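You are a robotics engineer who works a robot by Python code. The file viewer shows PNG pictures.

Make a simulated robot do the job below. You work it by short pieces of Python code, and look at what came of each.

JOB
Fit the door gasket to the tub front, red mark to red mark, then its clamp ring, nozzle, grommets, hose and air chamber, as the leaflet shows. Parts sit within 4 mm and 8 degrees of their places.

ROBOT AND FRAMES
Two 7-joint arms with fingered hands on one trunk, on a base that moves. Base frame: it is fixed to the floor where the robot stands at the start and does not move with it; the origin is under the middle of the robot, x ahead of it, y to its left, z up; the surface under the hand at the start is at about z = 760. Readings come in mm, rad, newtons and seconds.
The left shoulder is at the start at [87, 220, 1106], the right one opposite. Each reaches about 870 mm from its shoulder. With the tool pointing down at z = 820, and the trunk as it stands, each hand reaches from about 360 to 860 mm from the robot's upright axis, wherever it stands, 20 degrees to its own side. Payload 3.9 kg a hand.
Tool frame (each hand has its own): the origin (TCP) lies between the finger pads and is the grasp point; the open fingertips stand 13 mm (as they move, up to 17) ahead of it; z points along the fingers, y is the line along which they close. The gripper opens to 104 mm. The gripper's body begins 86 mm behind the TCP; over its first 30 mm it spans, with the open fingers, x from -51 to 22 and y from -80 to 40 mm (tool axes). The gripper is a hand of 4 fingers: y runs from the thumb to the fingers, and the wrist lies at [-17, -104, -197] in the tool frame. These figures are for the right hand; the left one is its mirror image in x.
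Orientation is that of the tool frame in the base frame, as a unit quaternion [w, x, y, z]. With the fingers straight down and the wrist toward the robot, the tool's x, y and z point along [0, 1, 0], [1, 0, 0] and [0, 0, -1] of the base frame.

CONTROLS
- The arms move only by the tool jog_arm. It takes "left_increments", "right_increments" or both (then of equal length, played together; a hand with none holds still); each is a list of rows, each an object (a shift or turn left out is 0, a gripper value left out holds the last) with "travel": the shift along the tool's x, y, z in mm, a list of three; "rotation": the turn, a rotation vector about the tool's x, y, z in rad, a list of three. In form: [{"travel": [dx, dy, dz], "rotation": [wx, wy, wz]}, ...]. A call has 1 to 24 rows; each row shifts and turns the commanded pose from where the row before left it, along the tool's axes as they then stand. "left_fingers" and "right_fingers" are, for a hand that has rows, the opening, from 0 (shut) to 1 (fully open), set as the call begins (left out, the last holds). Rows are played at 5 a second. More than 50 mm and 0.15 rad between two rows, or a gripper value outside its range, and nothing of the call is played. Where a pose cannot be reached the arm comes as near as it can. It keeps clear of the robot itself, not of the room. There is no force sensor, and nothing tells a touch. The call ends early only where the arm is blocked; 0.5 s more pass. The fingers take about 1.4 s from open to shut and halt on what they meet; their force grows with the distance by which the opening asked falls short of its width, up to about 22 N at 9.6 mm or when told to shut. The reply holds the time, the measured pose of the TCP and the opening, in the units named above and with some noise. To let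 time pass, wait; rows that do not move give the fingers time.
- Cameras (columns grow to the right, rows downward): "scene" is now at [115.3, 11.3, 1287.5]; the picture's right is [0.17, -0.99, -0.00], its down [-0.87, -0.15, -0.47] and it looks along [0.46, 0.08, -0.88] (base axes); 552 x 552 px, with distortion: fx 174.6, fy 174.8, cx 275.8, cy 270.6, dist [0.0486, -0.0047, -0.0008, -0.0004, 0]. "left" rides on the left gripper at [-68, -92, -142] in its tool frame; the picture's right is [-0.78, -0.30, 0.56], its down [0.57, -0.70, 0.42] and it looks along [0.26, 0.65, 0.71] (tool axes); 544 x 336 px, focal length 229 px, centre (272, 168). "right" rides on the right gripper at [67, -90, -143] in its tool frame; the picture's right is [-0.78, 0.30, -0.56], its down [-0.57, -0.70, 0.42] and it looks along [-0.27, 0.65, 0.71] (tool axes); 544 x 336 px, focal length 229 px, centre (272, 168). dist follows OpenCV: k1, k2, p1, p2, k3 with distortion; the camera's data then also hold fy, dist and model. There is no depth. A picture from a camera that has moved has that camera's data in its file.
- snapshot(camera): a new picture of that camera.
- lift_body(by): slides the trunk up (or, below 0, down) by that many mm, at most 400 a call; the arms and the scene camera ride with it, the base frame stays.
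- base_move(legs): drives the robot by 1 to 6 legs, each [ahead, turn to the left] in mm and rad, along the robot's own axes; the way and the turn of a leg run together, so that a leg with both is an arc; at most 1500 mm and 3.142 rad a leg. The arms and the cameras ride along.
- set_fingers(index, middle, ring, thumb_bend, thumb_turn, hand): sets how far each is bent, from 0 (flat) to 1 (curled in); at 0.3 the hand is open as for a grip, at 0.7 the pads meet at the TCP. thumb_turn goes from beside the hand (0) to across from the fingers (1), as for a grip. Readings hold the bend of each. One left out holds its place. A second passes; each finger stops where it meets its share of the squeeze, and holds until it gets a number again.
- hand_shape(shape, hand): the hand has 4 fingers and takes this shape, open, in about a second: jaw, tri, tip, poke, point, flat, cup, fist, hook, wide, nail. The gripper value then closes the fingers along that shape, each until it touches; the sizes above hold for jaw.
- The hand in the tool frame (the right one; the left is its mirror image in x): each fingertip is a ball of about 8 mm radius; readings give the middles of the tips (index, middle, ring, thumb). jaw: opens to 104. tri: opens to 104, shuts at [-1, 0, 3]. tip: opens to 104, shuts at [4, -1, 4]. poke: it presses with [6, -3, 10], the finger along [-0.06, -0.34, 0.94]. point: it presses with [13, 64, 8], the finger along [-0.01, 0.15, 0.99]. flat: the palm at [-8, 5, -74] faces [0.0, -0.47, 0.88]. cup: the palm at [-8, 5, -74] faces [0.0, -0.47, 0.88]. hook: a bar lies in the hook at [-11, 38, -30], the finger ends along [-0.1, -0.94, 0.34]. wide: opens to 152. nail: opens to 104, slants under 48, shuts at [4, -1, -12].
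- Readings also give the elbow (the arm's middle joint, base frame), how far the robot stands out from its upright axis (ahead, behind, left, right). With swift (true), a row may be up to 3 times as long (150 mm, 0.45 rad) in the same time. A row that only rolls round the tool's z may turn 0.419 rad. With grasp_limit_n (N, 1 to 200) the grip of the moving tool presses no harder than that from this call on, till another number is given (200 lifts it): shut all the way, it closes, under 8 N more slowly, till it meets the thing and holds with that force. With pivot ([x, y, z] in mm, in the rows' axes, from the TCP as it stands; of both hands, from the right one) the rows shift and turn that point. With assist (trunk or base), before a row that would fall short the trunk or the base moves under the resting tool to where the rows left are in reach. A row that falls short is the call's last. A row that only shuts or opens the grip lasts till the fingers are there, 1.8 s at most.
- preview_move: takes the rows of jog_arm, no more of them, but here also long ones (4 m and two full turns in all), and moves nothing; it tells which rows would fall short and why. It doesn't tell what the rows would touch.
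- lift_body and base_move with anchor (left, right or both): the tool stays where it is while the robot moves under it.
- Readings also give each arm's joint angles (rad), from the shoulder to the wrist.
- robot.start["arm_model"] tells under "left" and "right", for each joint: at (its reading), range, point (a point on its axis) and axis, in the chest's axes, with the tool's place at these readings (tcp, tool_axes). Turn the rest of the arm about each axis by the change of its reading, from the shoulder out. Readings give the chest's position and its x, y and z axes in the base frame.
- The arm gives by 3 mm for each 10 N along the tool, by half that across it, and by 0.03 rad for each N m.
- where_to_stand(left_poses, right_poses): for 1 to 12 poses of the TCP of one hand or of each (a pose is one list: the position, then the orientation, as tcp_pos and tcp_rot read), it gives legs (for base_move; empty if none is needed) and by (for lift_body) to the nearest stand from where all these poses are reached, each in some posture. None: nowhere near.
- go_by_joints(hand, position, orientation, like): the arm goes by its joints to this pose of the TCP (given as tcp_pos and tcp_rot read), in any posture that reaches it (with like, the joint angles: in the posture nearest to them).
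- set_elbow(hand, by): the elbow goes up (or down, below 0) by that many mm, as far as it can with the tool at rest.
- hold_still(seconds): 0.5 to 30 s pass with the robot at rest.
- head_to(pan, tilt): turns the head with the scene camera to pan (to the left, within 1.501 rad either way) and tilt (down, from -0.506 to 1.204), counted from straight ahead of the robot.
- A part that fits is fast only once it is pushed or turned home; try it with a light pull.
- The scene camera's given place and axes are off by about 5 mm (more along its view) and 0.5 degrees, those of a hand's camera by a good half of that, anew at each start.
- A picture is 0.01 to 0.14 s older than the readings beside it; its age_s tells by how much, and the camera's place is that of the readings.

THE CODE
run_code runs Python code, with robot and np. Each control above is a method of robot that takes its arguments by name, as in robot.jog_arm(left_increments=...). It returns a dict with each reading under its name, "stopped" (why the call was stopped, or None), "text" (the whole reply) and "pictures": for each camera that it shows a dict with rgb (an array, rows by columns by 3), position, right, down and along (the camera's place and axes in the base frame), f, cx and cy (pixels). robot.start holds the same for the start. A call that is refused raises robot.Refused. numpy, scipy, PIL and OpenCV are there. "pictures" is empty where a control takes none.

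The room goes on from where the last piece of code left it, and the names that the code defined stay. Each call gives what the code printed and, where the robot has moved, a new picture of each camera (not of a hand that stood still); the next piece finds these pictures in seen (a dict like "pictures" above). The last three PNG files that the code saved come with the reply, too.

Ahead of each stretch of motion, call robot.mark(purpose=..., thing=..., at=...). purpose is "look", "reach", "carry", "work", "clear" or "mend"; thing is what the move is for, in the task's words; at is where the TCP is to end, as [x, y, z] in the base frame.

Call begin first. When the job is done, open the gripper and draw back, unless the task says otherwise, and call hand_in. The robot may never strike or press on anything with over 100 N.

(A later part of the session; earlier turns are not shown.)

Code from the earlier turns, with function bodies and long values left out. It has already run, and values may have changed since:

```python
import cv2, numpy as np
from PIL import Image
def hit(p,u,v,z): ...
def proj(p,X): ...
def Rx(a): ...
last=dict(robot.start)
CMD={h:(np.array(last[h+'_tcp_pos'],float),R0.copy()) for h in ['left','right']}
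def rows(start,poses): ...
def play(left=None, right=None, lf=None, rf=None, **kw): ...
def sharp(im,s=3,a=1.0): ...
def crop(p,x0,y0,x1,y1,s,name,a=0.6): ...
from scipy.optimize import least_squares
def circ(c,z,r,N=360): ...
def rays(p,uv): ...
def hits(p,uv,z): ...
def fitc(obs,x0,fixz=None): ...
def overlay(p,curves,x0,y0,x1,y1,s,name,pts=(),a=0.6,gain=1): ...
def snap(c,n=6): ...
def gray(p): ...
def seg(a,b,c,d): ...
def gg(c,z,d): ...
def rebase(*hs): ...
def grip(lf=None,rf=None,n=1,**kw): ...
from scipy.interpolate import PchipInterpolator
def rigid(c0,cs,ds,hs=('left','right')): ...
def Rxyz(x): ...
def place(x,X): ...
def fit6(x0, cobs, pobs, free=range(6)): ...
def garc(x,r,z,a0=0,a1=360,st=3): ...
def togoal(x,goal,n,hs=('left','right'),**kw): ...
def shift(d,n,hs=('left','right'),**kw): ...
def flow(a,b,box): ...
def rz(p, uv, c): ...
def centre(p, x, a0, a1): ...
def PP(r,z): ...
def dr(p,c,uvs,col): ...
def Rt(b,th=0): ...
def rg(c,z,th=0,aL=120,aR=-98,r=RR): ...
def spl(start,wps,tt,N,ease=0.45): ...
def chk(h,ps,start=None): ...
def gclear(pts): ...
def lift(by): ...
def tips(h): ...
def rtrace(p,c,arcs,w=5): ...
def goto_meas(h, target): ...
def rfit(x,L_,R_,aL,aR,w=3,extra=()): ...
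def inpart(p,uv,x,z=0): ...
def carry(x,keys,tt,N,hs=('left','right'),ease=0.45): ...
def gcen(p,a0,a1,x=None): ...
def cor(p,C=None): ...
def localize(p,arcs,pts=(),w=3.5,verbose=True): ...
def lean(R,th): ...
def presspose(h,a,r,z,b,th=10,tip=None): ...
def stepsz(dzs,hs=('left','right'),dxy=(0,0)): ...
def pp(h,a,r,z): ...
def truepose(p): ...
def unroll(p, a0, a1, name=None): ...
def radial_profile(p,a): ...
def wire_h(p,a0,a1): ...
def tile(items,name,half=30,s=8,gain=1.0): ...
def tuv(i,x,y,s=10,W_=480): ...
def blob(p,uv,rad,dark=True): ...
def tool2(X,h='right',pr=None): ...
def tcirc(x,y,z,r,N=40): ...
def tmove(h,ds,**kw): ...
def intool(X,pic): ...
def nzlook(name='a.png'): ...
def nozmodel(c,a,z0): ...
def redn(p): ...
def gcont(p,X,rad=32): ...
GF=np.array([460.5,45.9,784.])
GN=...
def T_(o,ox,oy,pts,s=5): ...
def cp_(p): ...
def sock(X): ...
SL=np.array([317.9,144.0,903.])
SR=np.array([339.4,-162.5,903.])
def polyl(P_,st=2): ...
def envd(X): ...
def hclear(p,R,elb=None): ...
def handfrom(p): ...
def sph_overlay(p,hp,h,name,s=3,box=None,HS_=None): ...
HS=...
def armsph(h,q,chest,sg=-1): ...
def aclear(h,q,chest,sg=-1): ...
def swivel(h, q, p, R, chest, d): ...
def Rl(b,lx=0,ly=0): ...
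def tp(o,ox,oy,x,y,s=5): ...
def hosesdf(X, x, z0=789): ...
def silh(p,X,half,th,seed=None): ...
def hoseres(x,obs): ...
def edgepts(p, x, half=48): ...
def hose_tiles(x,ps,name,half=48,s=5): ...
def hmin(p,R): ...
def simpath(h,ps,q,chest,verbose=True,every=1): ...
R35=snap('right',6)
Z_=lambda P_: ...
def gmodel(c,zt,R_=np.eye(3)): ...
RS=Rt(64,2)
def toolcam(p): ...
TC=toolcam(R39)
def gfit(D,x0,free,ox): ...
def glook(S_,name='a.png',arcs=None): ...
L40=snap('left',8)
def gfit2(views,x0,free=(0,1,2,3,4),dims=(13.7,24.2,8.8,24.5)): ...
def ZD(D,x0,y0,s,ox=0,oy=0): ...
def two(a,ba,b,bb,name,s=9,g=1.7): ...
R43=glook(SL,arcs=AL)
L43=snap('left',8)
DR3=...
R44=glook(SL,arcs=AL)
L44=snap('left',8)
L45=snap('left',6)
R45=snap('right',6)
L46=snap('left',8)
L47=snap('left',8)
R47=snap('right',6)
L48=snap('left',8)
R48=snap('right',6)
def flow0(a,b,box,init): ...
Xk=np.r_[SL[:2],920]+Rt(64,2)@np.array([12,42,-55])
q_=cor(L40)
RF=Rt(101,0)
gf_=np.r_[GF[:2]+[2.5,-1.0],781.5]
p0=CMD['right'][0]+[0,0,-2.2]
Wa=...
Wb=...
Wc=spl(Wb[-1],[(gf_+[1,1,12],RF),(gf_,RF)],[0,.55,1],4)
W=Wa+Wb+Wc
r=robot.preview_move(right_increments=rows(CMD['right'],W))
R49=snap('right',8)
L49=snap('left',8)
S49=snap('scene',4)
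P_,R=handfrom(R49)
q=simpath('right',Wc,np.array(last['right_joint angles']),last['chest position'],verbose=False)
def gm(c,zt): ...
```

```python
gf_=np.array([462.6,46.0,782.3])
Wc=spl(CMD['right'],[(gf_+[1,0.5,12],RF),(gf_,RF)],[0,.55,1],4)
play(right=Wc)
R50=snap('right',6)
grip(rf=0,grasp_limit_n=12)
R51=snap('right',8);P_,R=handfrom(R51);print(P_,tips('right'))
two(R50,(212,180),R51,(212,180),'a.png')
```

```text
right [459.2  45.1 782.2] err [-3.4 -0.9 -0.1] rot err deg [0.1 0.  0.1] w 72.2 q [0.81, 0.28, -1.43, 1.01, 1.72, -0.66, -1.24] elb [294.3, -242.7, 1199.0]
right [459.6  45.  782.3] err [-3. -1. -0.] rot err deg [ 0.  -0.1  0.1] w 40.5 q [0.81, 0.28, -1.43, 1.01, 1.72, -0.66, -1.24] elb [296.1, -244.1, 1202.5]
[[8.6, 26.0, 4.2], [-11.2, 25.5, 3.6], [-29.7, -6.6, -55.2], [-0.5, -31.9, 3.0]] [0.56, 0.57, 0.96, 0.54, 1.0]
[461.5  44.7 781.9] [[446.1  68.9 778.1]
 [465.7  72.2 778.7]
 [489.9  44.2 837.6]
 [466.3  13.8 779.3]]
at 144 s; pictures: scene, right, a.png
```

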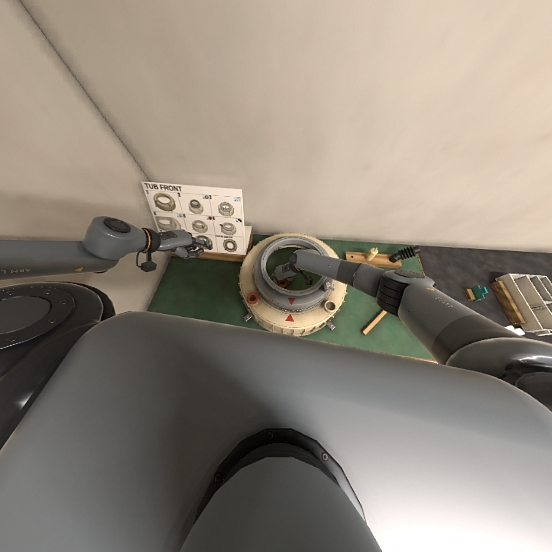

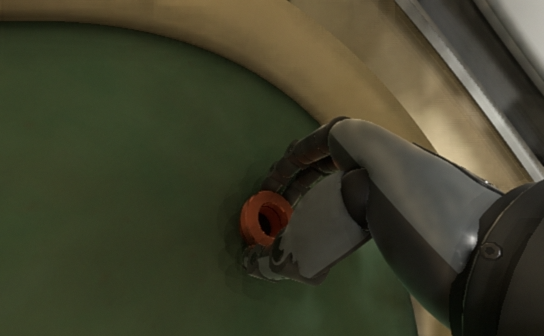

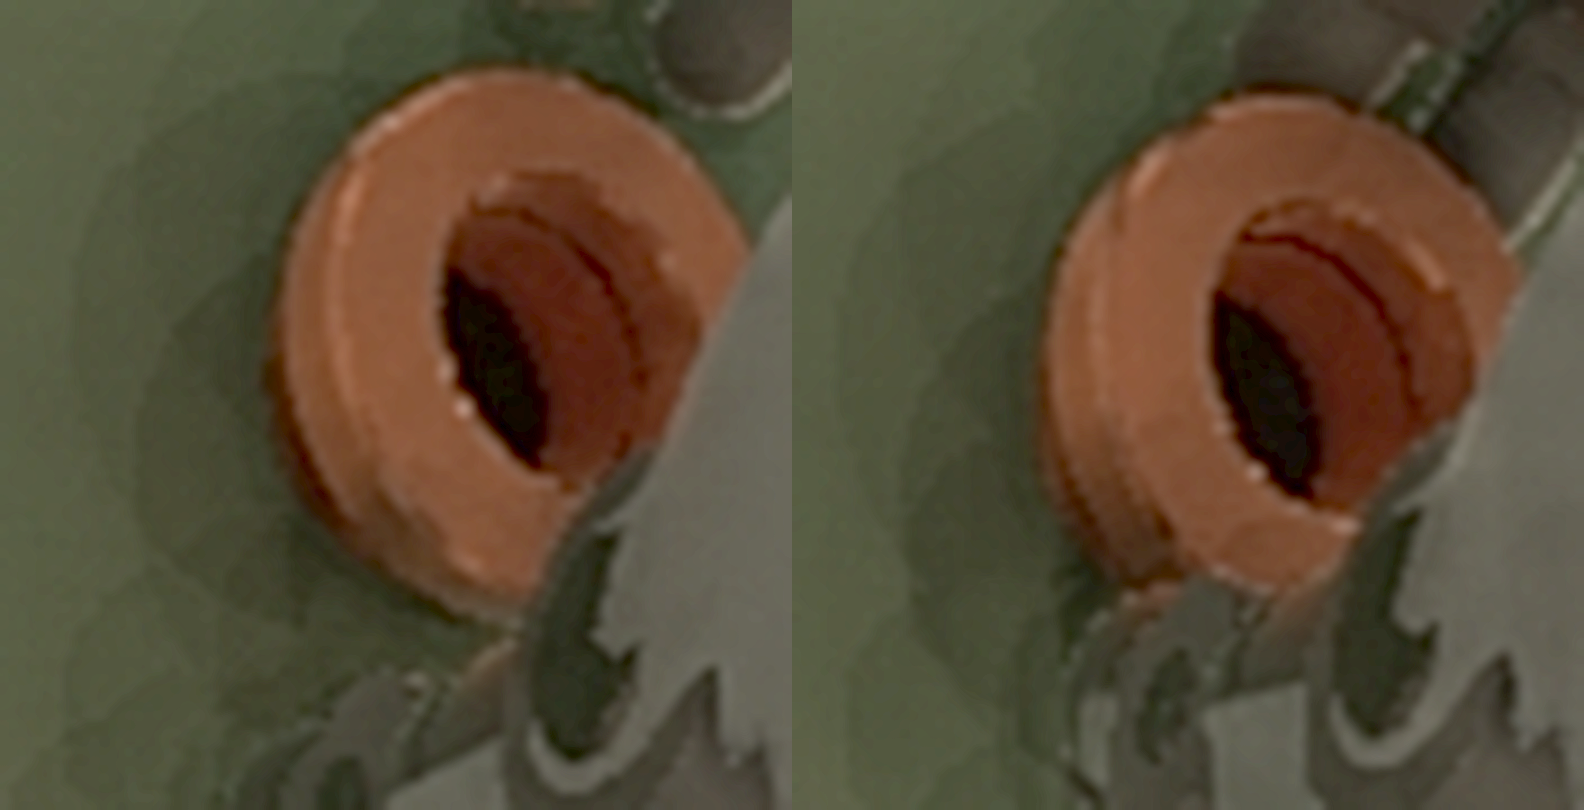

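```python
HS['tipf']=([0,27,4],10);HS['tipt']=([0,-33,2],10);HS['kn1']=([12,50,-35],12);HS['th']=([0,-46,-40],16);HS['load']=([0,-2,8],25)
RS2=Rt(-56,0);hv=np.r_[SR[:2]+[2.5,1.0],936]
Wa=spl(CMD['right'],[(gf_+[3,3,28],RF),(gf_+[7,2,52],RF),(gf_+[5,-8,85],Rt(100)),(gf_+[2,-30,150],Rt(84)),([452,-5,995],Rt(58))],[0,.2,.33,.5,.76,1],11,ease=0.0)
Wb=spl(Wa[-1],[([420,-40,1030],Rt(32)),([362,-105,1034],Rt(-8)),(hv+[-8,2,85],Rt(-40)),(hv+[-7,-4,45],RS2),(hv,RS2)],[0,.18,.45,.67,.83,1],18,ease=0.0)
W=Wa+Wb;chk('right',W)
q=simpath('right',W,np.array(last['right_joint angles']),last['chest position'])
r=robot.preview_move(right_increments=rows(CMD['right'],W[::2]+[(hv-[0,0,36],RS2)]));print(r['text'])
```

```text
right 29 max step 26.1 0.172
0 [464.  48. 794.] e 0.0 mg 0.7 drum 17 [0.8, 0.3, -1.4, 1.1, 1.7, -0.7, -1.2] [ 299. -248. 1203.]
1 [465.  49. 807.] e 0.0 mg 0.73 cam 21 [0.8, 0.3, -1.4, 1.1, 1.6, -0.7, -1.1] [ 301. -257. 1207.]
2 [468.  49. 823.] e 0.0 mg 0.77 cam 22 [0.8, 0.4, -1.4, 1.2, 1.6, -0.7, -1.1] [ 303. -267. 1212.]
3 [469.  47. 841.] e 0.0 mg 0.82 cam 23 [0.8, 0.4, -1.4, 1.3, 1.6, -0.7, -1.0] [ 305. -280. 1218.]
4 [468.  41. 858.] e 0.0 mg 0.88 palm2 27 [0.8, 0.5, -1.4, 1.4, 1.5, -0.7, -1.0] [ 305. -296. 1225.]
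5 [467.  35. 878.] e 0.0 mg 0.95 kn3 25 [0.8, 0.5, -1.4, 1.5, 1.5, -0.7, -0.8] [ 304. -316. 1232.]
6 [466.  27. 900.] e 0.0 mg 0.89 kn1 30 [0.8, 0.6, -1.4, 1.6, 1.4, -0.7, -0.6] [ 299. -339. 1241.]
7 [465.  19. 924.] e 0.0 mg 0.77 kn1 36 [0.8, 0.7, -1.4, 1.7, 1.2, -0.7, -0.4] [ 292. -359. 1249.]
8 [463.  11. 947.] e 0.0 mg 0.65 kn1 44 [0.8, 0.8, -1.3, 1.9, 1.0, -0.7, -0.1] [ 279. -379. 1251.]
9 [458.   3. 971.] e 0.0 mg 0.54 kn1 58 [0.7, 0.8, -1.3, 2.0, 0.8, -0.7, 0.2] [ 260. -395. 1246.]
10 [452.  -5. 995.] e 0.0 mg 0.43 tipt 62 [0.6, 0.9, -1.2, 2.1, 0.6, -0.8, 0.4] [ 242. -406. 1239.]
11 [ 443.  -15. 1010.] e 0.0 mg 0.35 tipt 53 [0.5, 0.9, -1.2, 2.2, 0.5, -0.9, 0.6] [ 224. -414. 1232.]
12 [ 433.  -26. 1022.] e 0.0 mg 0.27 tipt 49 [0.5, 0.9, -1.1, 2.2, 0.4, -1.0, 0.7] [ 208. -420. 1226.]
13 [ 423.  -37. 1029.] e 0.0 mg 0.21 tipt 46 [0.4, 0.9, -1.1, 2.3, 0.3, -1.1, 0.8] [ 192. -423. 1218.]
14 [ 411.  -49. 1031.] e 0.0 mg 0.17 load 36 [0.3, 0.9, -1.1, 2.3, 0.2, -1.2, 1.0] [ 174. -424. 1209.]
15 [ 399.  -62. 1032.] e 0.0 mg 0.14 load 27 [0.3, 0.9, -1.1, 2.4, 0.0, -1.3, 1.1] [ 156. -423. 1200.]
16 [ 386.  -76. 1033.] e 0.0 mg 0.1 load 23 [0.2, 0.9, -1.1, 2.4, -0.1, -1.4, 1.2] [ 137. -421. 1191.]
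17 [ 373.  -90. 1034.] e 0.0 mg 0.08 load 24 [0.1, 0.8, -1.1, 2.4, -0.1, -1.5, 1.3] [ 118. -417. 1182.]
18 [ 363. -104. 1034.] e 0.0 mg 0.07 load 22 [0.1, 0.8, -1.1, 2.4, -0.2, -1.6, 1.3] [  99. -410. 1173.]
19 [ 354. -119. 1033.] e 0.0 mg 0.07 load 21 [-0.0, 0.8, -1.0, 2.4, -0.3, -1.7, 1.4] [  79. -402. 1164.]
20 [ 344. -136. 1030.] e 0.0 mg 0.08 load 18 [-0.1, 0.7, -1.0, 2.4, -0.4, -1.7, 1.5] [  56. -393. 1157.]
21 [ 337. -151. 1026.] e 0.0 mg 0.1 load 18 [-0.2, 0.7, -1.0, 2.4, -0.4, -1.8, 1.5] [  34. -378. 1150.]
22 [ 334. -159. 1021.] e 0.0 mg 0.14 load 18 [-0.2, 0.6, -0.9, 2.4, -0.5, -1.8, 1.5] [  17. -354. 1138.]
23 [ 334. -162. 1012.] e 0.0 mg 0.19 load 14 [-0.3, 0.5, -0.9, 2.3, -0.6, -1.8, 1.5] [   4. -330. 1130.]
24 [ 334. -165.  996.] e 0.0 mg 0.21 load 11 [-0.3, 0.4, -0.9, 2.2, -0.6, -1.8, 1.6] [  -8. -306. 1124.]
25 [ 335. -165.  980.] e 0.0 mg 0.23 load 13 [-0.3, 0.3, -0.8, 2.2, -0.7, -1.8, 1.6] [ -16. -282. 1120.]
26 [ 336. -165.  966.] e 0.0 mg 0.29 load 18 [-0.4, 0.3, -0.8, 2.1, -0.7, -1.7, 1.6] [ -24. -272. 1120.]
27 [ 339. -164.  951.] e 0.0 mg 0.34 load 19 [-0.4, 0.2, -0.8, 2.1, -0.7, -1.7, 1.6] [ -27. -264. 1120.]
28 [ 342. -162.  936.] e 0.0 mg 0.38 palm2 9 [-0.4, 0.2, -0.8, 2.0, -0.7, -1.6, 1.6] [ -28. -257. 1119.]
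worst 0.0 0.07 9.0
every row is in reach
right fingertips at the last pose, as now bent (base frame): [[361.0, -178.0, 897.0], [344.0, -189.0, 897.0], [310.0, -172.0, 956.0], [321.0, -135.0, 898.0]]
at 144 s; pictures: scene
```

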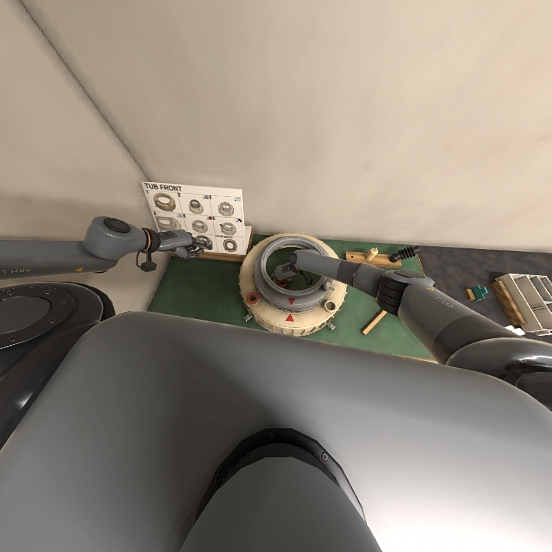

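```python
kt=[0,1.3,2.4,3.6,5.6,8,10.3,14,17.5,20,22,24]
kp=[gf_,gf_+[3,3,22],gf_+[7,2,46],gf_+[6,-6,76],gf_+[4,-27,140],[455,-2,992],[428,-35,1026],[368,-98,1032],hv+[-8,4,88],hv+[-9,-4,66],hv+[-7,-4,30],hv]
kb=np.interp(np.arange(1,25),[0,2.2,21.5,24],[101,101,-56,-56])
PP_=PchipInterpolator(kt,np.array(kp,float))(np.arange(1,25))
W=[(p_,Rt(b)) for p_,b in zip(PP_,kb)];chk('right',W)
q=simpath('right',W,np.array(last['right_joint angles']),last['chest position'],verbose=False)
r=robot.preview_move(right_increments=rows(CMD['right'],W));print(r['text'][:60])
if 'every row is in reach' in r['text']:
    robot.mark(purpose='carry',thing='second grommet to the right socket',at=[float(SR[0]),float(SR[1]),911])
    play(right=W)
    AR=[('tl',200,330),('to',200,330),('gl',-150,30)]
    GA=np.array([-1.0,-2.5,0]);R52=glook(SR,arcs=AR)
    two(R51,(212,180),R52,(212,180),'b.png')
```

```text
right 24 max step 34.7 0.142
23 [ 342. -162.  936.] e 0.0 mg 0.33 palm2 9 [-0.3, 0.3, -0.8, 2.0, -0.7, -1.7, 1.7] [ -15. -278. 1119.]
worst 3.1 0.02 9.0
every row is in reach
right fingertips at the last pose, as 
right [ 339.6 -161.1  936.9] err [-2.3  0.4  0.9] rot err deg [-0.1  0.2  0.1] w 37.5 q [-0.12, 0.55, -1.01, 2.09, -0.41, -1.83, 1.95] elb [51.2, -351.3, 1134.2]
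right fix [1.57, 0.45, 3.51, 0.03, 0.14, 0.11] med res px 0.09 [4, 13, 37]
true tcp [ 339.4 -162.7  935.8] cmd [ 341.9 -161.5  936. ] [[9.3, 25.3, 4.0], [-10.2, 25.5, 4.1], [-29.7, -4.4, -63.3], [0.3, -30.3, 2.7]]
at 149 s; pictures: scene, right, a.png, b.png
```

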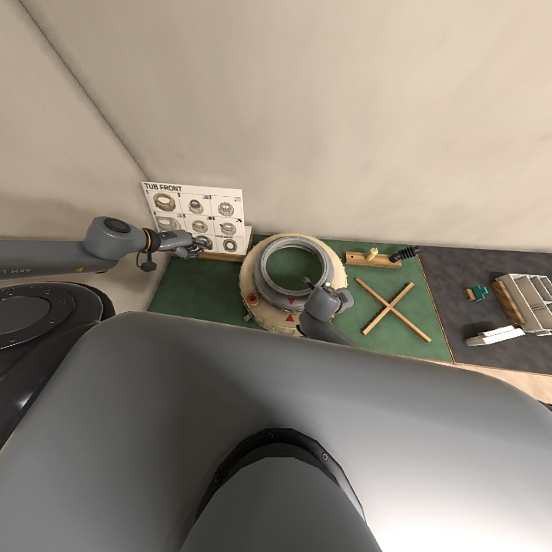

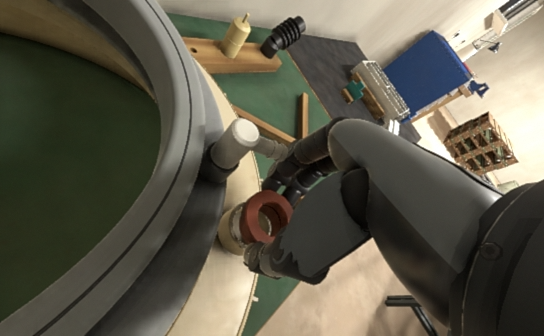

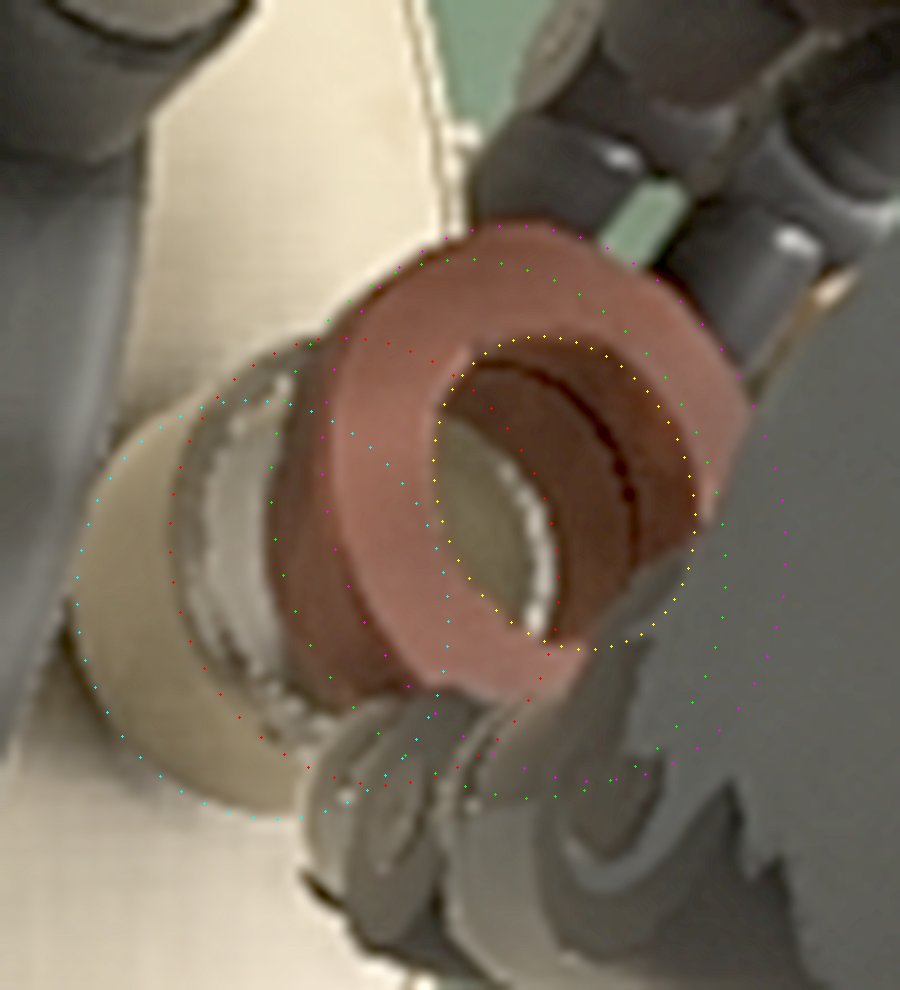

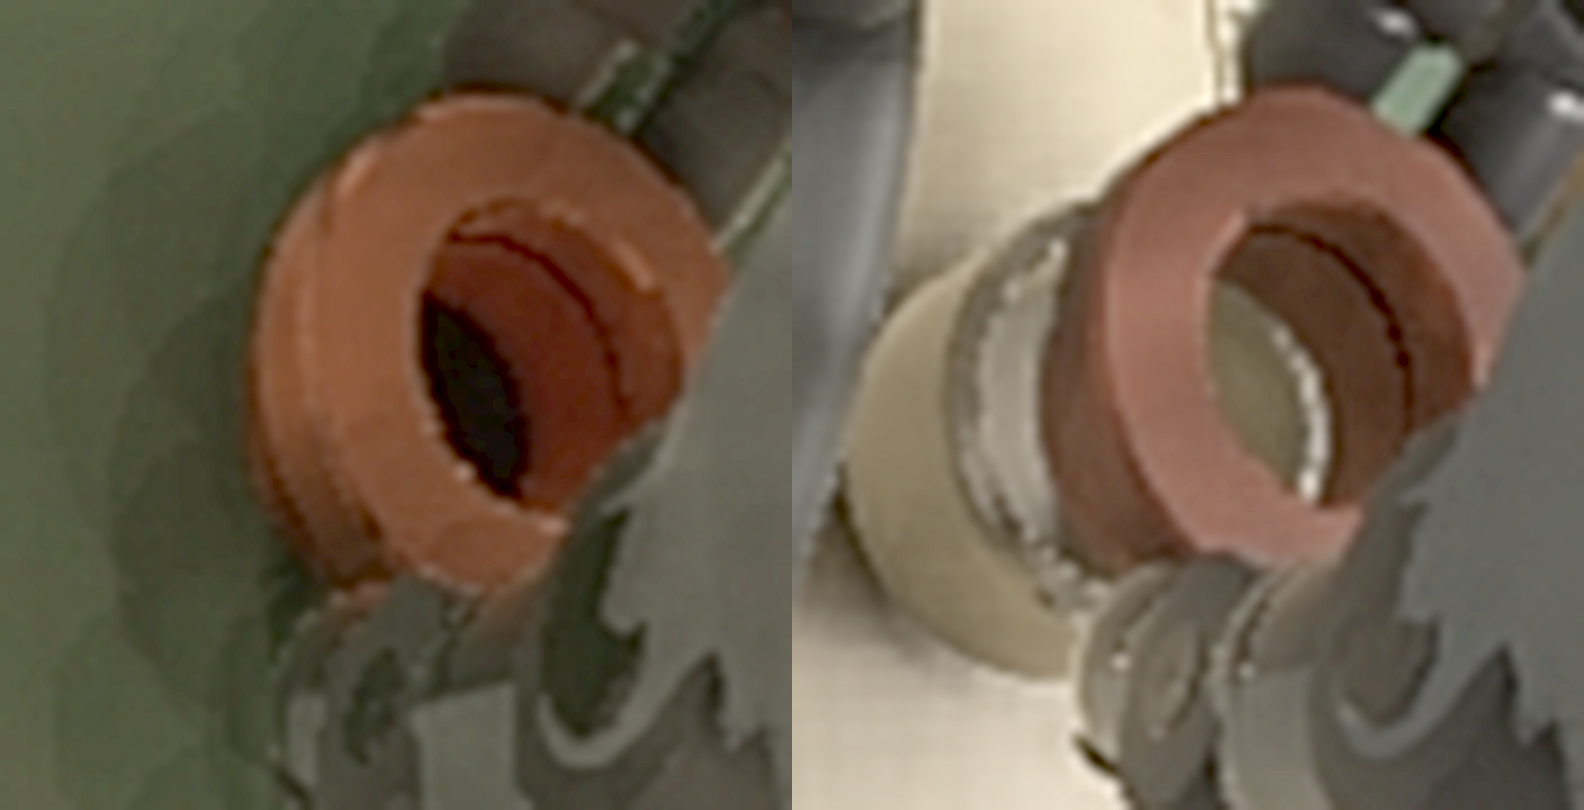

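```python
D52=ZD(dict(hb=[(1225,282),(1280,318),(1317,375),(1330,430),(1325,490)],bo=[(1038,400),(1050,470),(1092,555),(1050,310)],sk=[(847,460),(870,560),(950,645),(1050,680),(880,345)],so=[(948,380),(962,480),(1020,575),(965,285),(1040,215)]),212,180,9,792)
D44=ZD(dict(hb=[(430,280),(480,315),(518,370),(533,430),(530,480)],sk=[(97,470),(125,580),(200,660),(275,695),(120,340)],so=[(210,390),(228,490),(285,580)]),212,180,9)
for p,D,Dg in ((R44,D44,DR3),(R52,D52,D52)):
    f=lambda x:np.r_[np.linalg.norm(hits(TC,Dg['hb'],23)[:,:2]-x,axis=1)-13.9,np.linalg.norm(hits(TC,Dg['bo'],23)[:,:2]-x,axis=1)-17.7]
    r=least_squares(f,[0,0]);g2=r.x;q_=cor(p)
    f=lambda x:np.r_[np.linalg.norm(hits(q_,D['sk'],881)[:,:2]-x,axis=1)-22,np.linalg.norm(hits(q_,D['so'],903)[:,:2]-x,axis=1)-22]
    r2=least_squares(f,hit(q_,255,230,900)[:2]);P_,R=handfrom(p);TP=truepose(p);gw=TP(P_+R@np.r_[g2,23])[0]
    print('sleeve in tool',g2,np.round(r.fun,1),'socket',r2.x,np.round(r2.fun,1),'sleeve',gw,'socket-sleeve',r2.x-gw[:2],'in tool',R.T[:2,:2]@(r2.x-gw[:2]))
```

```text
sleeve in tool [-1.3 -2.3] [ 0.3 -0.1 -0.1 -0.   0.2 -0.1  0.   0.2] socket [317.7 144.1] [ 0.1  0.5  0.1  0.2  0.5 -0.7 -0.3 -0.2] sleeve [320.6 144.5 897.2] socket-sleeve [-2.8 -0.4] in tool [ 2.4 -1.6]
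sleeve in tool [-1.4 -2.1] [ 0.   0.1  0.2  0.4  0.6  0.1 -0.   0.5  1. ] socket [ 340.  -162.8] [ 0.4  0.5 -0.   0.3 -0.1 -0.5 -0.4 -0.4  0.5 -0. ] sleeve [ 337.  -161.9  912.8] socket-sleeve [ 3. -1.] in tool [2.  2.5]
at 149 s; pictures: none, as the robot has not moved
```

```python
p_,R=CMD['right'];d=np.array([2.4,-2.6,0])
play(right=[(p_+d*0.6+[0,0,-3],R),(p_+d+[0,0,-7],R),(p_+d+[0,0,-10],R)])
GA=np.array([-1.0,-2.5,0]);R53=glook(SR,arcs=AR)
two(R43,(212,180),R53,(212,180),'b.png')
L53=snap('left',2);print(proj(cor(L53),SR))
```

```text
right [ 340.7 -163.8  927.4] err [-3.6  0.3  1.4] rot err deg [-0.1  0.2  0.1] w 37.5 q [-0.11, 0.56, -1.01, 2.07, -0.39, -1.81, 1.97] elb [51.4, -355.5, 1133.0]
right fix [0.94, -0.04, 1.27, 0.16, 0.17, 0.19] med res px 0.07 [3, 12, 35]
true tcp [ 340.7 -166.5  927.5] cmd [ 344.3 -164.1  926. ] [[9.3, 25.3, 4.0], [-10.2, 25.5, 4.1], [-29.7, -4.4, -63.3], [0.3, -30.3, 2.7]]
[[551.3 -64.6]]
at 150 s; pictures: scene, right, a.png, b.png
```

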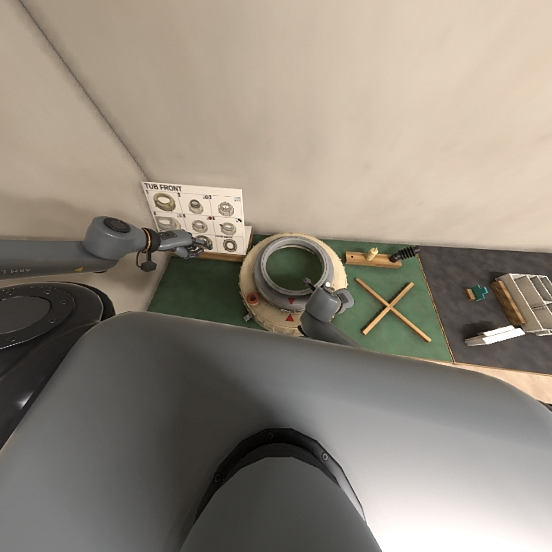

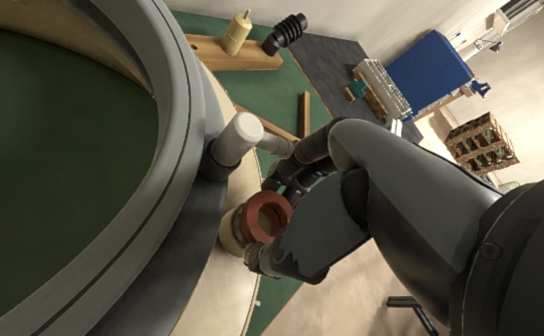

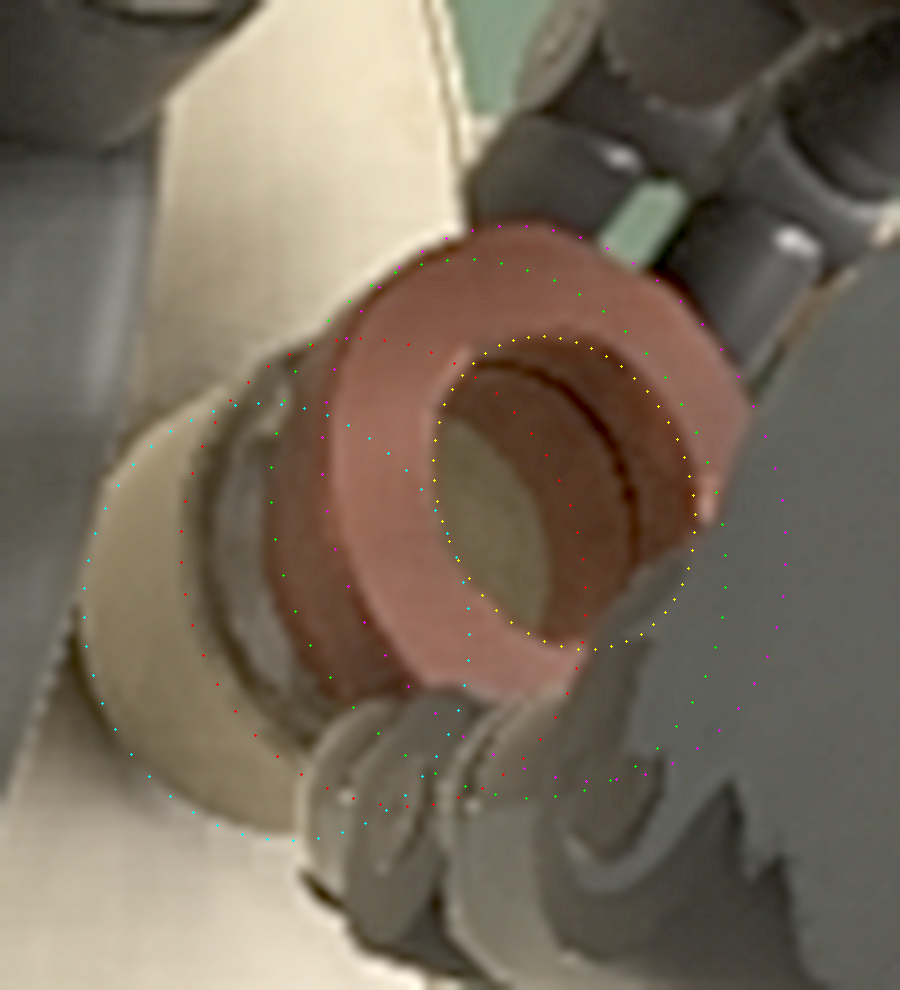

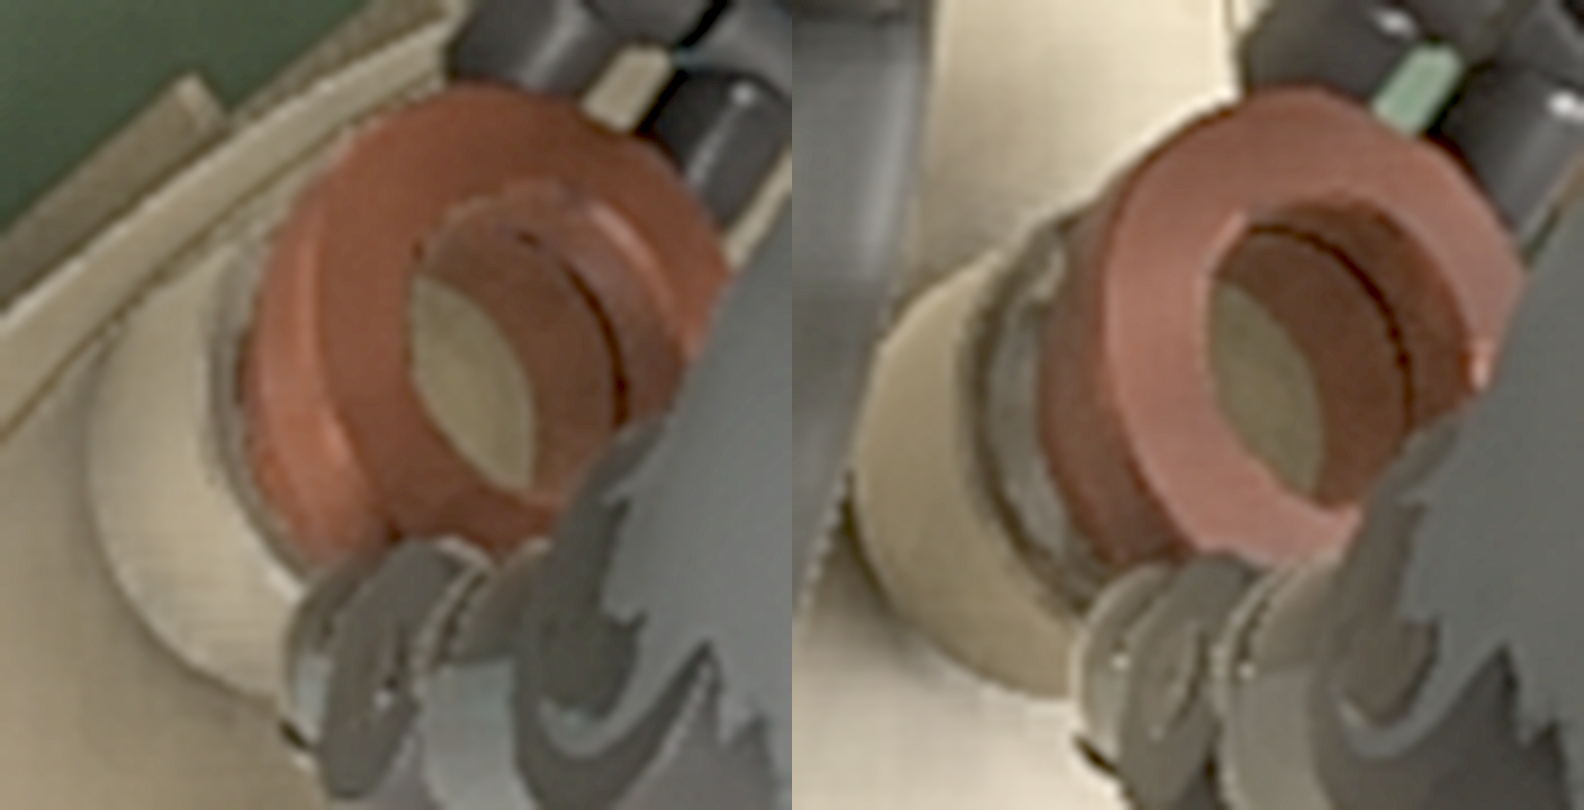

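```python
D53=ZD(dict(sk=[(855,470),(880,575),(960,660),(1060,698),(880,355)],so=[(960,400),(975,490),(1025,580),(975,290),(1040,225)]),212,180,9,792)
def sockintool(D,zr,lean=0):
    Rl_=Rx(lean)
    f=lambda x:np.concatenate([np.linalg.norm(((lambda X:X)(hitp(TC,D[k],np.r_[x,zr]+Rl_@[0,0,dz],Rl_@[0,0,1.]))-(np.r_[x,zr]+Rl_@[0,0,dz])),axis=1)-22 for k,dz in (('sk',22),('so',0))])
    r=least_squares(f,[0,0]);return r.x,np.round(r.fun,1)
def hitp(p,uv,X,n):
    d=rays(p,uv);o=p['position'];return o+d*(((X-o)@n)/(d@n))[:,None]
print('43',sockintool(DR3,24,2));print('44',sockintool(D44,18,2));print('52',sockintool(D52,34.5));print('53',sockintool(D53,25.2))
D40=ZD(dict(sk=[(792,420),(815,520),(880,590),(955,622),(815,300)],so=[(886,340),(900,430),(945,510)]),212,180,8,704);print('40',sockintool(D40,21,2))
```

```text
43 (array([-0.4, -1.8]), array([ 0.3,  1.1,  0.5, -0. ,  0.7, -1.2, -0.6, -0.5]))
44 (array([ 0.8, -3.4]), array([ 0.1,  0.5,  0.1,  0.2,  0.5, -0.6, -0.3, -0.2]))
52 (array([0.1, 1. ]), array([ 0.4,  0.6,  0. ,  0.5, -0.1, -0.6, -0.6, -0.5,  0.5,  0.1]))
53 (array([ 1.5, -3. ]), array([ 0.3,  0.5, -0. ,  0.4,  0.3, -0.6, -0.5, -0.3,  0.5, -0.2]))
40 (array([-0.2, -2.8]), array([-0.2,  0.4,  0.1,  0.2,  0.6, -0.4, -0.3, -0.2]))
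at 150 s; pictures: none, as the robot has not moved
```

```python
p_,R=CMD['right'];d=R@np.array([1.3,-0.1,0])
play(right=[(p_+d+[0,0,dz],R) for dz in (-0.5,-2.5,-5,-7.5)])
R54=glook(SR,arcs=AR)
two(R44,(212,180),R54,(212,180),'b.png');print(flow(R53,R54,(256,198,285,236)))
```

```text
right [ 340.8 -163.6  921.6] err [-4.5 -0.3  3.1] rot err deg [-0.1  0.2  0.1] w 37.5 q [-0.11, 0.56, -1.02, 2.05, -0.39, -1.79, 1.98] elb [52.9, -354.9, 1130.3]
right fix [-0.09, 1.0, 1.64, 0.42, 0.22, 0.16] med res px 0.06 [4, 11, 33]
true tcp [ 341.6 -166.6  919.4] cmd [ 345.3 -163.3  918.5] [[9.3, 25.3, 4.0], [-10.2, 25.5, 4.1], [-29.7, -4.4, -63.3], [0.3, -30.3, 2.7]]
([-0.03999999910593033, 0.029999999329447746], 0.94)
at 151 s; pictures: scene, right, a.png, b.png
```

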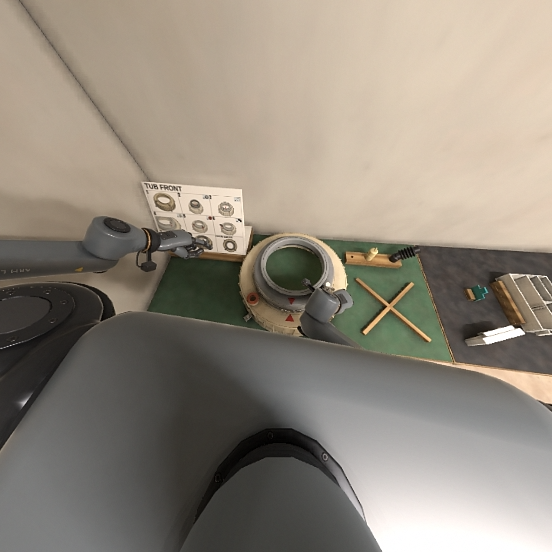

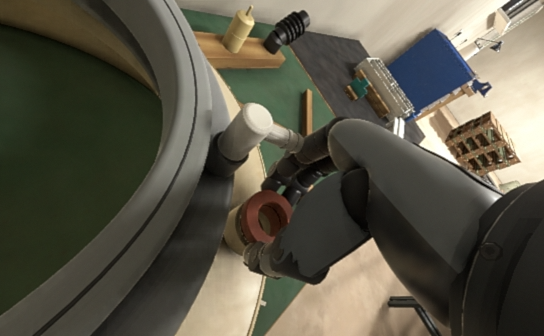

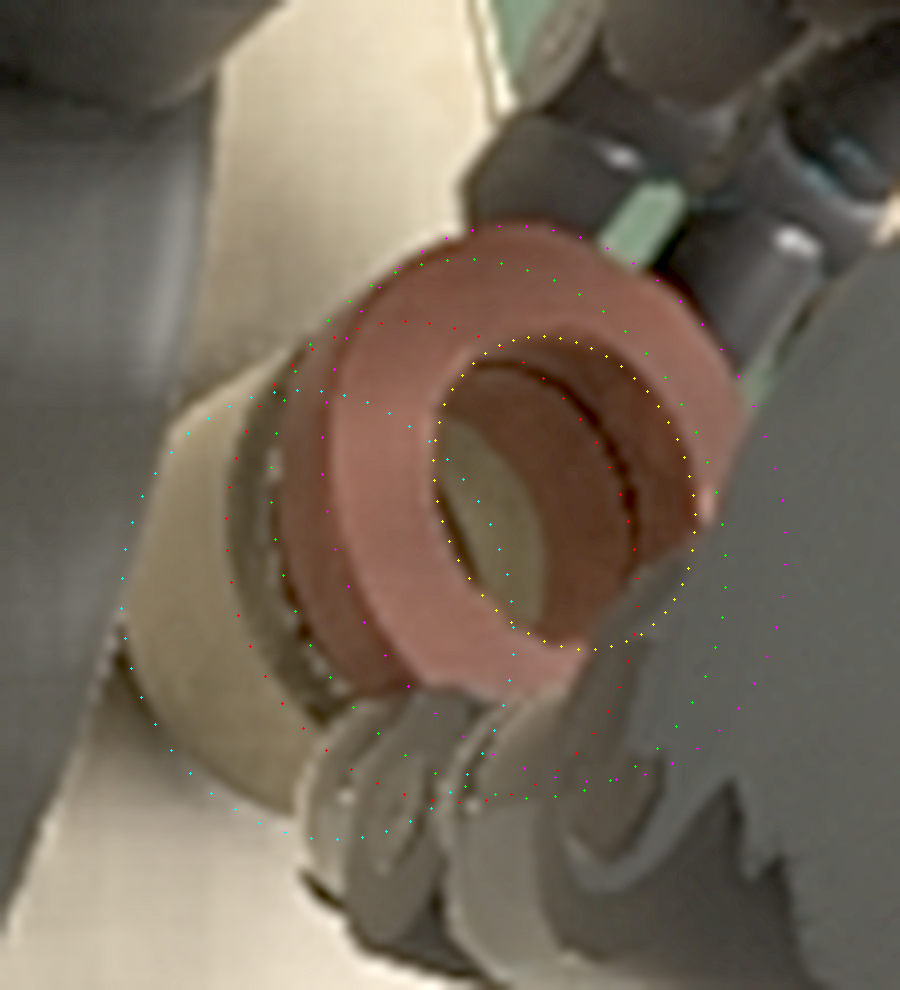

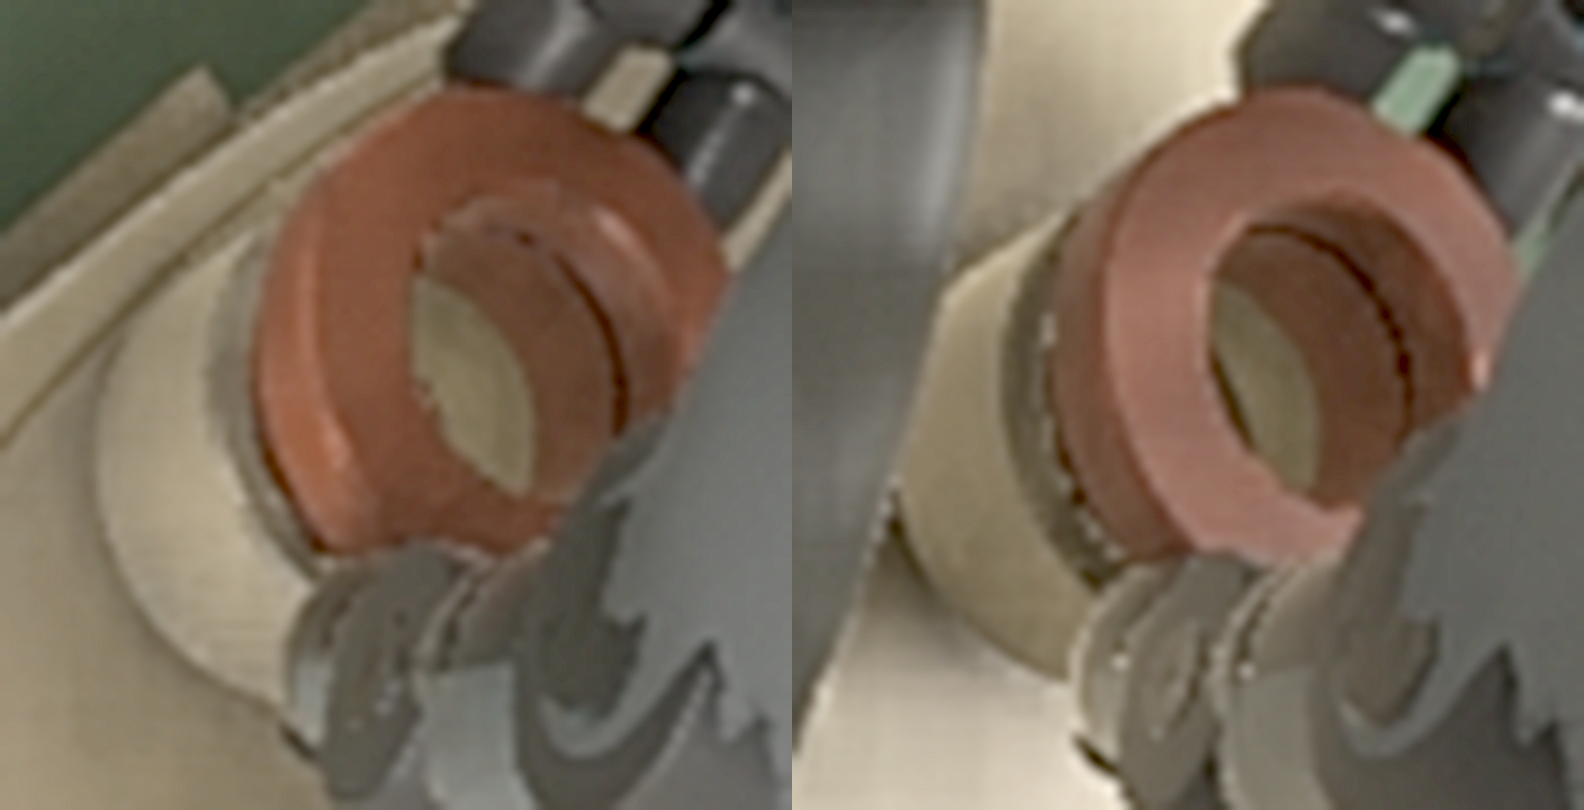

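```python
p_,R=CMD['right'];p_=np.r_[p_[:2],0]
play(right=[(p_+[0,0,z],R) for z in (915,911.5,909.3)],rf=0,grasp_limit_n=20)
R55=snap('right',6)
robot.mark(purpose='work',thing='press the grommet home',at=[float(SR[0]),float(SR[1]),909])
play(right=[(p_+[0,0,z],R) for z in (906,903,900.3,900.3)])
R56=snap('right',6)
robot.mark(purpose='work',thing='light test pull on the grommet',at=[float(SR[0]),float(SR[1]),911])
play(right=[(p_+[0,0,z],R) for z in (903.5,907,909.3,909.3)])
R57=snap('right',6);print(last['right_fingertips'])
def expflow(p,X,d): q_=cor(p);return proj(q_,np.array(X)-d)[0]-proj(q_,X)[0]
Xn=np.array([387.7,-129.2,990]);u,v=proj(cor(R55),Xn)[0].astype(int);bx=(u-22,v-20,u+22,v+25);print(bx,'px per mm down',expflow(R55,Xn,[0,0,-1]))
print('54->55',flow0(R55,R54,bx,expflow(R55,Xn,[0,0,9.2])),expflow(R55,Xn,[0,0,9.2]),'press',flow0(R55,R56,bx,expflow(R55,Xn,[0,0,-3])),'pull',flow0(R55,R57,bx,(0,0)))
two(R56,(212,180),R57,(212,180),'b.png')
```

```text
right [ 342.3 -163.1  910.8] err [-3.   0.2  1.5] rot err deg [-0.1  0.2  0.1] w 35.5 q [-0.11, 0.55, -1.02, 2.02, -0.4, -1.77, 1.99] elb [50.7, -354.2, 1132.0]
right [ 344.3 -163.8  909. ] err [-1.  -0.5  8.7] rot err deg [-0.1 -0.4 -0. ] w 36.0 q [-0.11, 0.55, -1.02, 2.0, -0.4, -1.76, 2.0] elb [51.9, -351.8, 1132.0]
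right [ 342.5 -163.5  910.7] err [-2.8 -0.2  1.4] rot err deg [-0.   0.1 -0. ] w 35.7 q [-0.11, 0.55, -1.02, 2.02, -0.4, -1.77, 1.99] elb [50.3, -351.4, 1133.8]
[[9.3, 25.3, 4.0], [-10.3, 23.7, 4.5], [-29.7, -4.4, -63.3], [-0.8, -30.7, 3.4]]
(np.int64(246), np.int64(91), np.int64(290), np.int64(136)) px per mm down [ 1.2 -1.3]
54->55 (array([-11.8,  11.5]), 0.78) [-10.2  10.9] press (array([ 2. , -2.2]), 0.98) pull (array([0.4, 0.8]), 0.99)
at 154 s; pictures: scene, right, b.png
```

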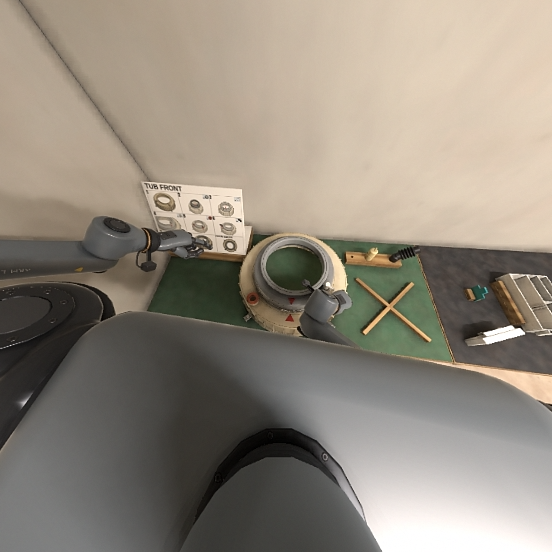

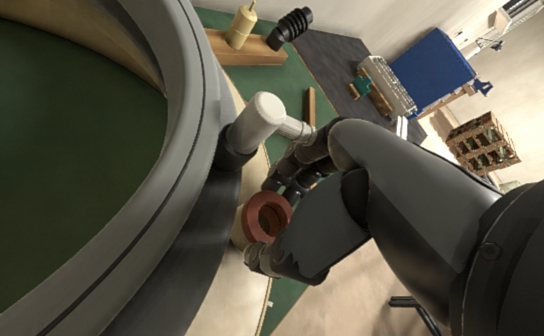

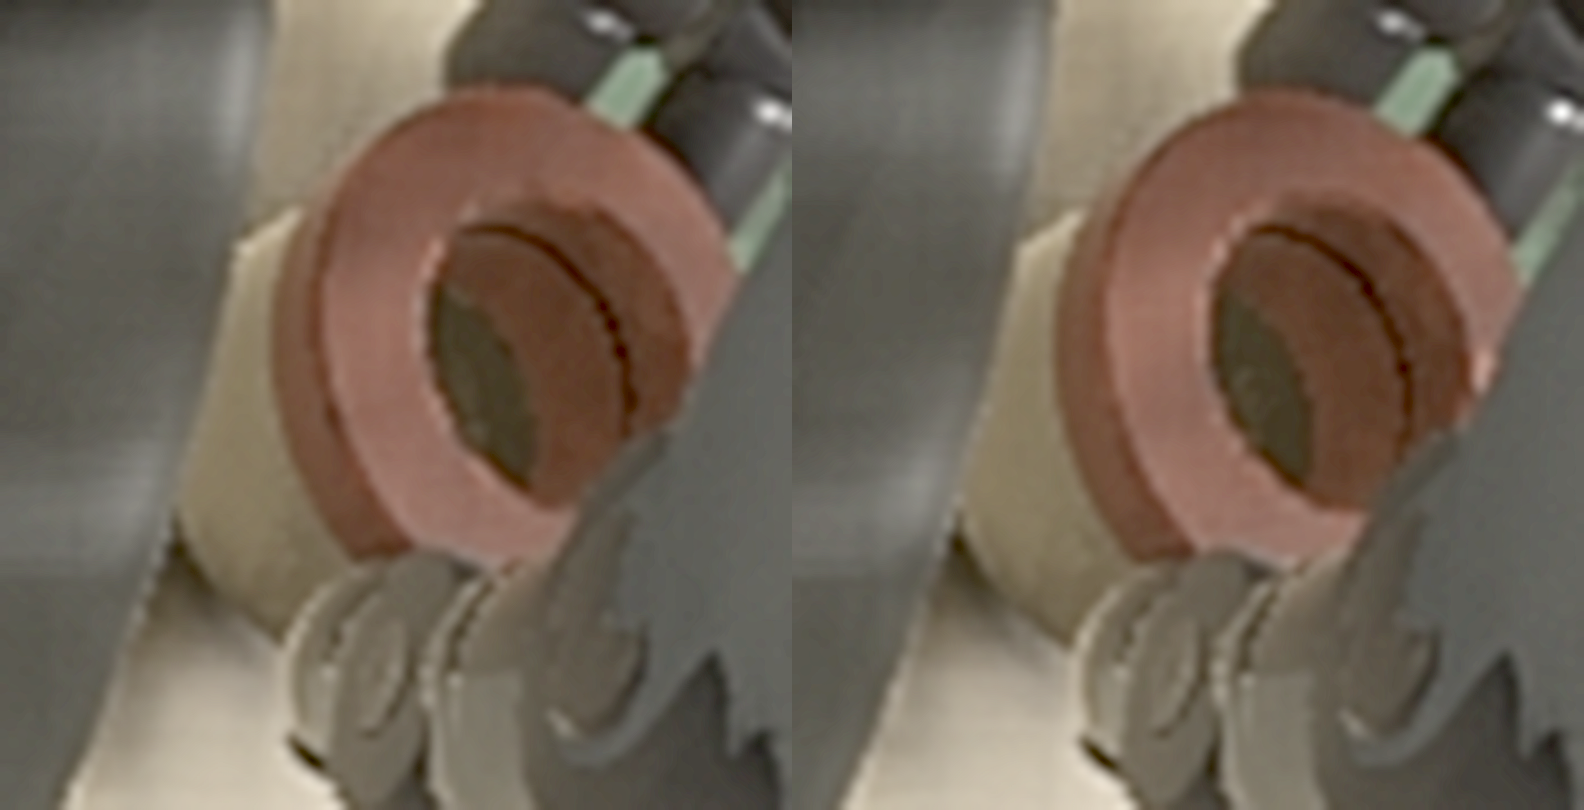

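```python
play(right=[(p_+[0,0,z],R) for z in (911.4,911.4)])
R58=snap('right',6);print(last['right_fingertips'])
print('free would be',expflow(R55,Xn,[0,0,2.1]),'seen',flow0(R57,R58,bx,(-1,1)),'grommet in hand',flow(R57,R58,(256,198,285,236)))
u,v=proj(cor(R57),[680,-400,800])[0].astype(int);print('far flow',flow0(R57,R58,(u-35,max(2,v-25),u+45,v+22),(0,0)),expflow(R55,[680,-400,800],[0,0,2.1]))
print('socket',flow0(R57,R58,(226,215,243,252),(0,0)),expflow(R55,[345,-140,890],[0,0,2.1]))
```

```text
right [ 342.  -163.4  913.1] err [-3.3 -0.1  1.7] rot err deg [-0.   0.1 -0. ] w 35.7 q [-0.11, 0.55, -1.01, 2.02, -0.4, -1.77, 1.98] elb [50.3, -351.4, 1133.8]
[[9.3, 25.3, 4.0], [-10.3, 23.7, 4.5], [-29.7, -4.4, -63.3], [-0.8, -30.7, 3.4]]
free would be [-2.4  2.6] seen (array([-2. ,  2.4]), 0.97) grommet in hand ([-0.029999999329447746, 0.05999999865889549], 0.99)
far flow (array([-0.3,  0.9]), 0.98) [-0.5  0.8]
socket (array([-1. ,  0.1], dtype=float32), 0.96) [-1.2  0.6]
at 155 s; pictures: scene
```

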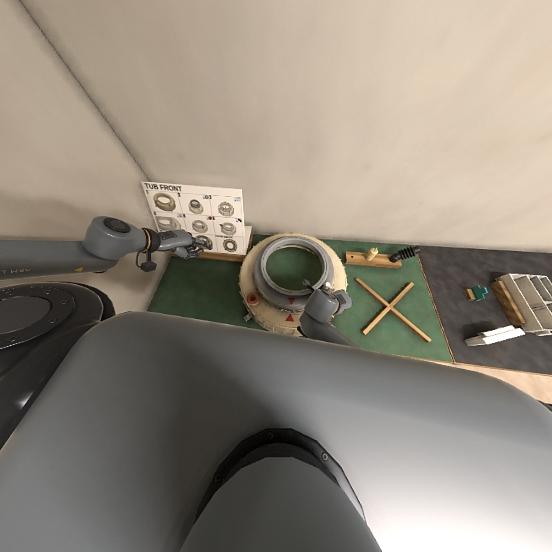

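```python
print('2nd in-hand shift under press',flow(R55,R56,(256,198,285,236)),'1st',flow(R45,R47,(256,198,285,236)),flow(R45,R48,(256,198,285,236)))
ims=[]
for p in (R53,R56,R58):
    im=sharp(cv2.resize(np.ascontiguousarray(p['rgb'][80:190,215:345]),None,fx=4,fy=4,interpolation=cv2.INTER_LANCZOS4),4,.6);im=(255*(im/255.)**(1/1.4)).astype(np.uint8);ims.append(im)
Image.fromarray(np.hstack(ims)).save('a.png')
S58=snap('scene',6);crop(S58,290,265,370,345,10,'b.png')
print([proj(cor(p),[372,-155,987]) for p in (R53,R56,R58)])
```

```text
2nd in-hand shift under press ([1.2599999904632568, -0.10999999940395355], 0.96) 1st ([0.8399999737739563, -0.5099999904632568], 0.79) ([0.009999999776482582, -0.28999999165534973], 0.85)
[array([[290.1, 148.4]]), array([[314.9, 132. ]]), array([[310.4, 137.1]])]
at 155 s; pictures: a.png, b.png
```

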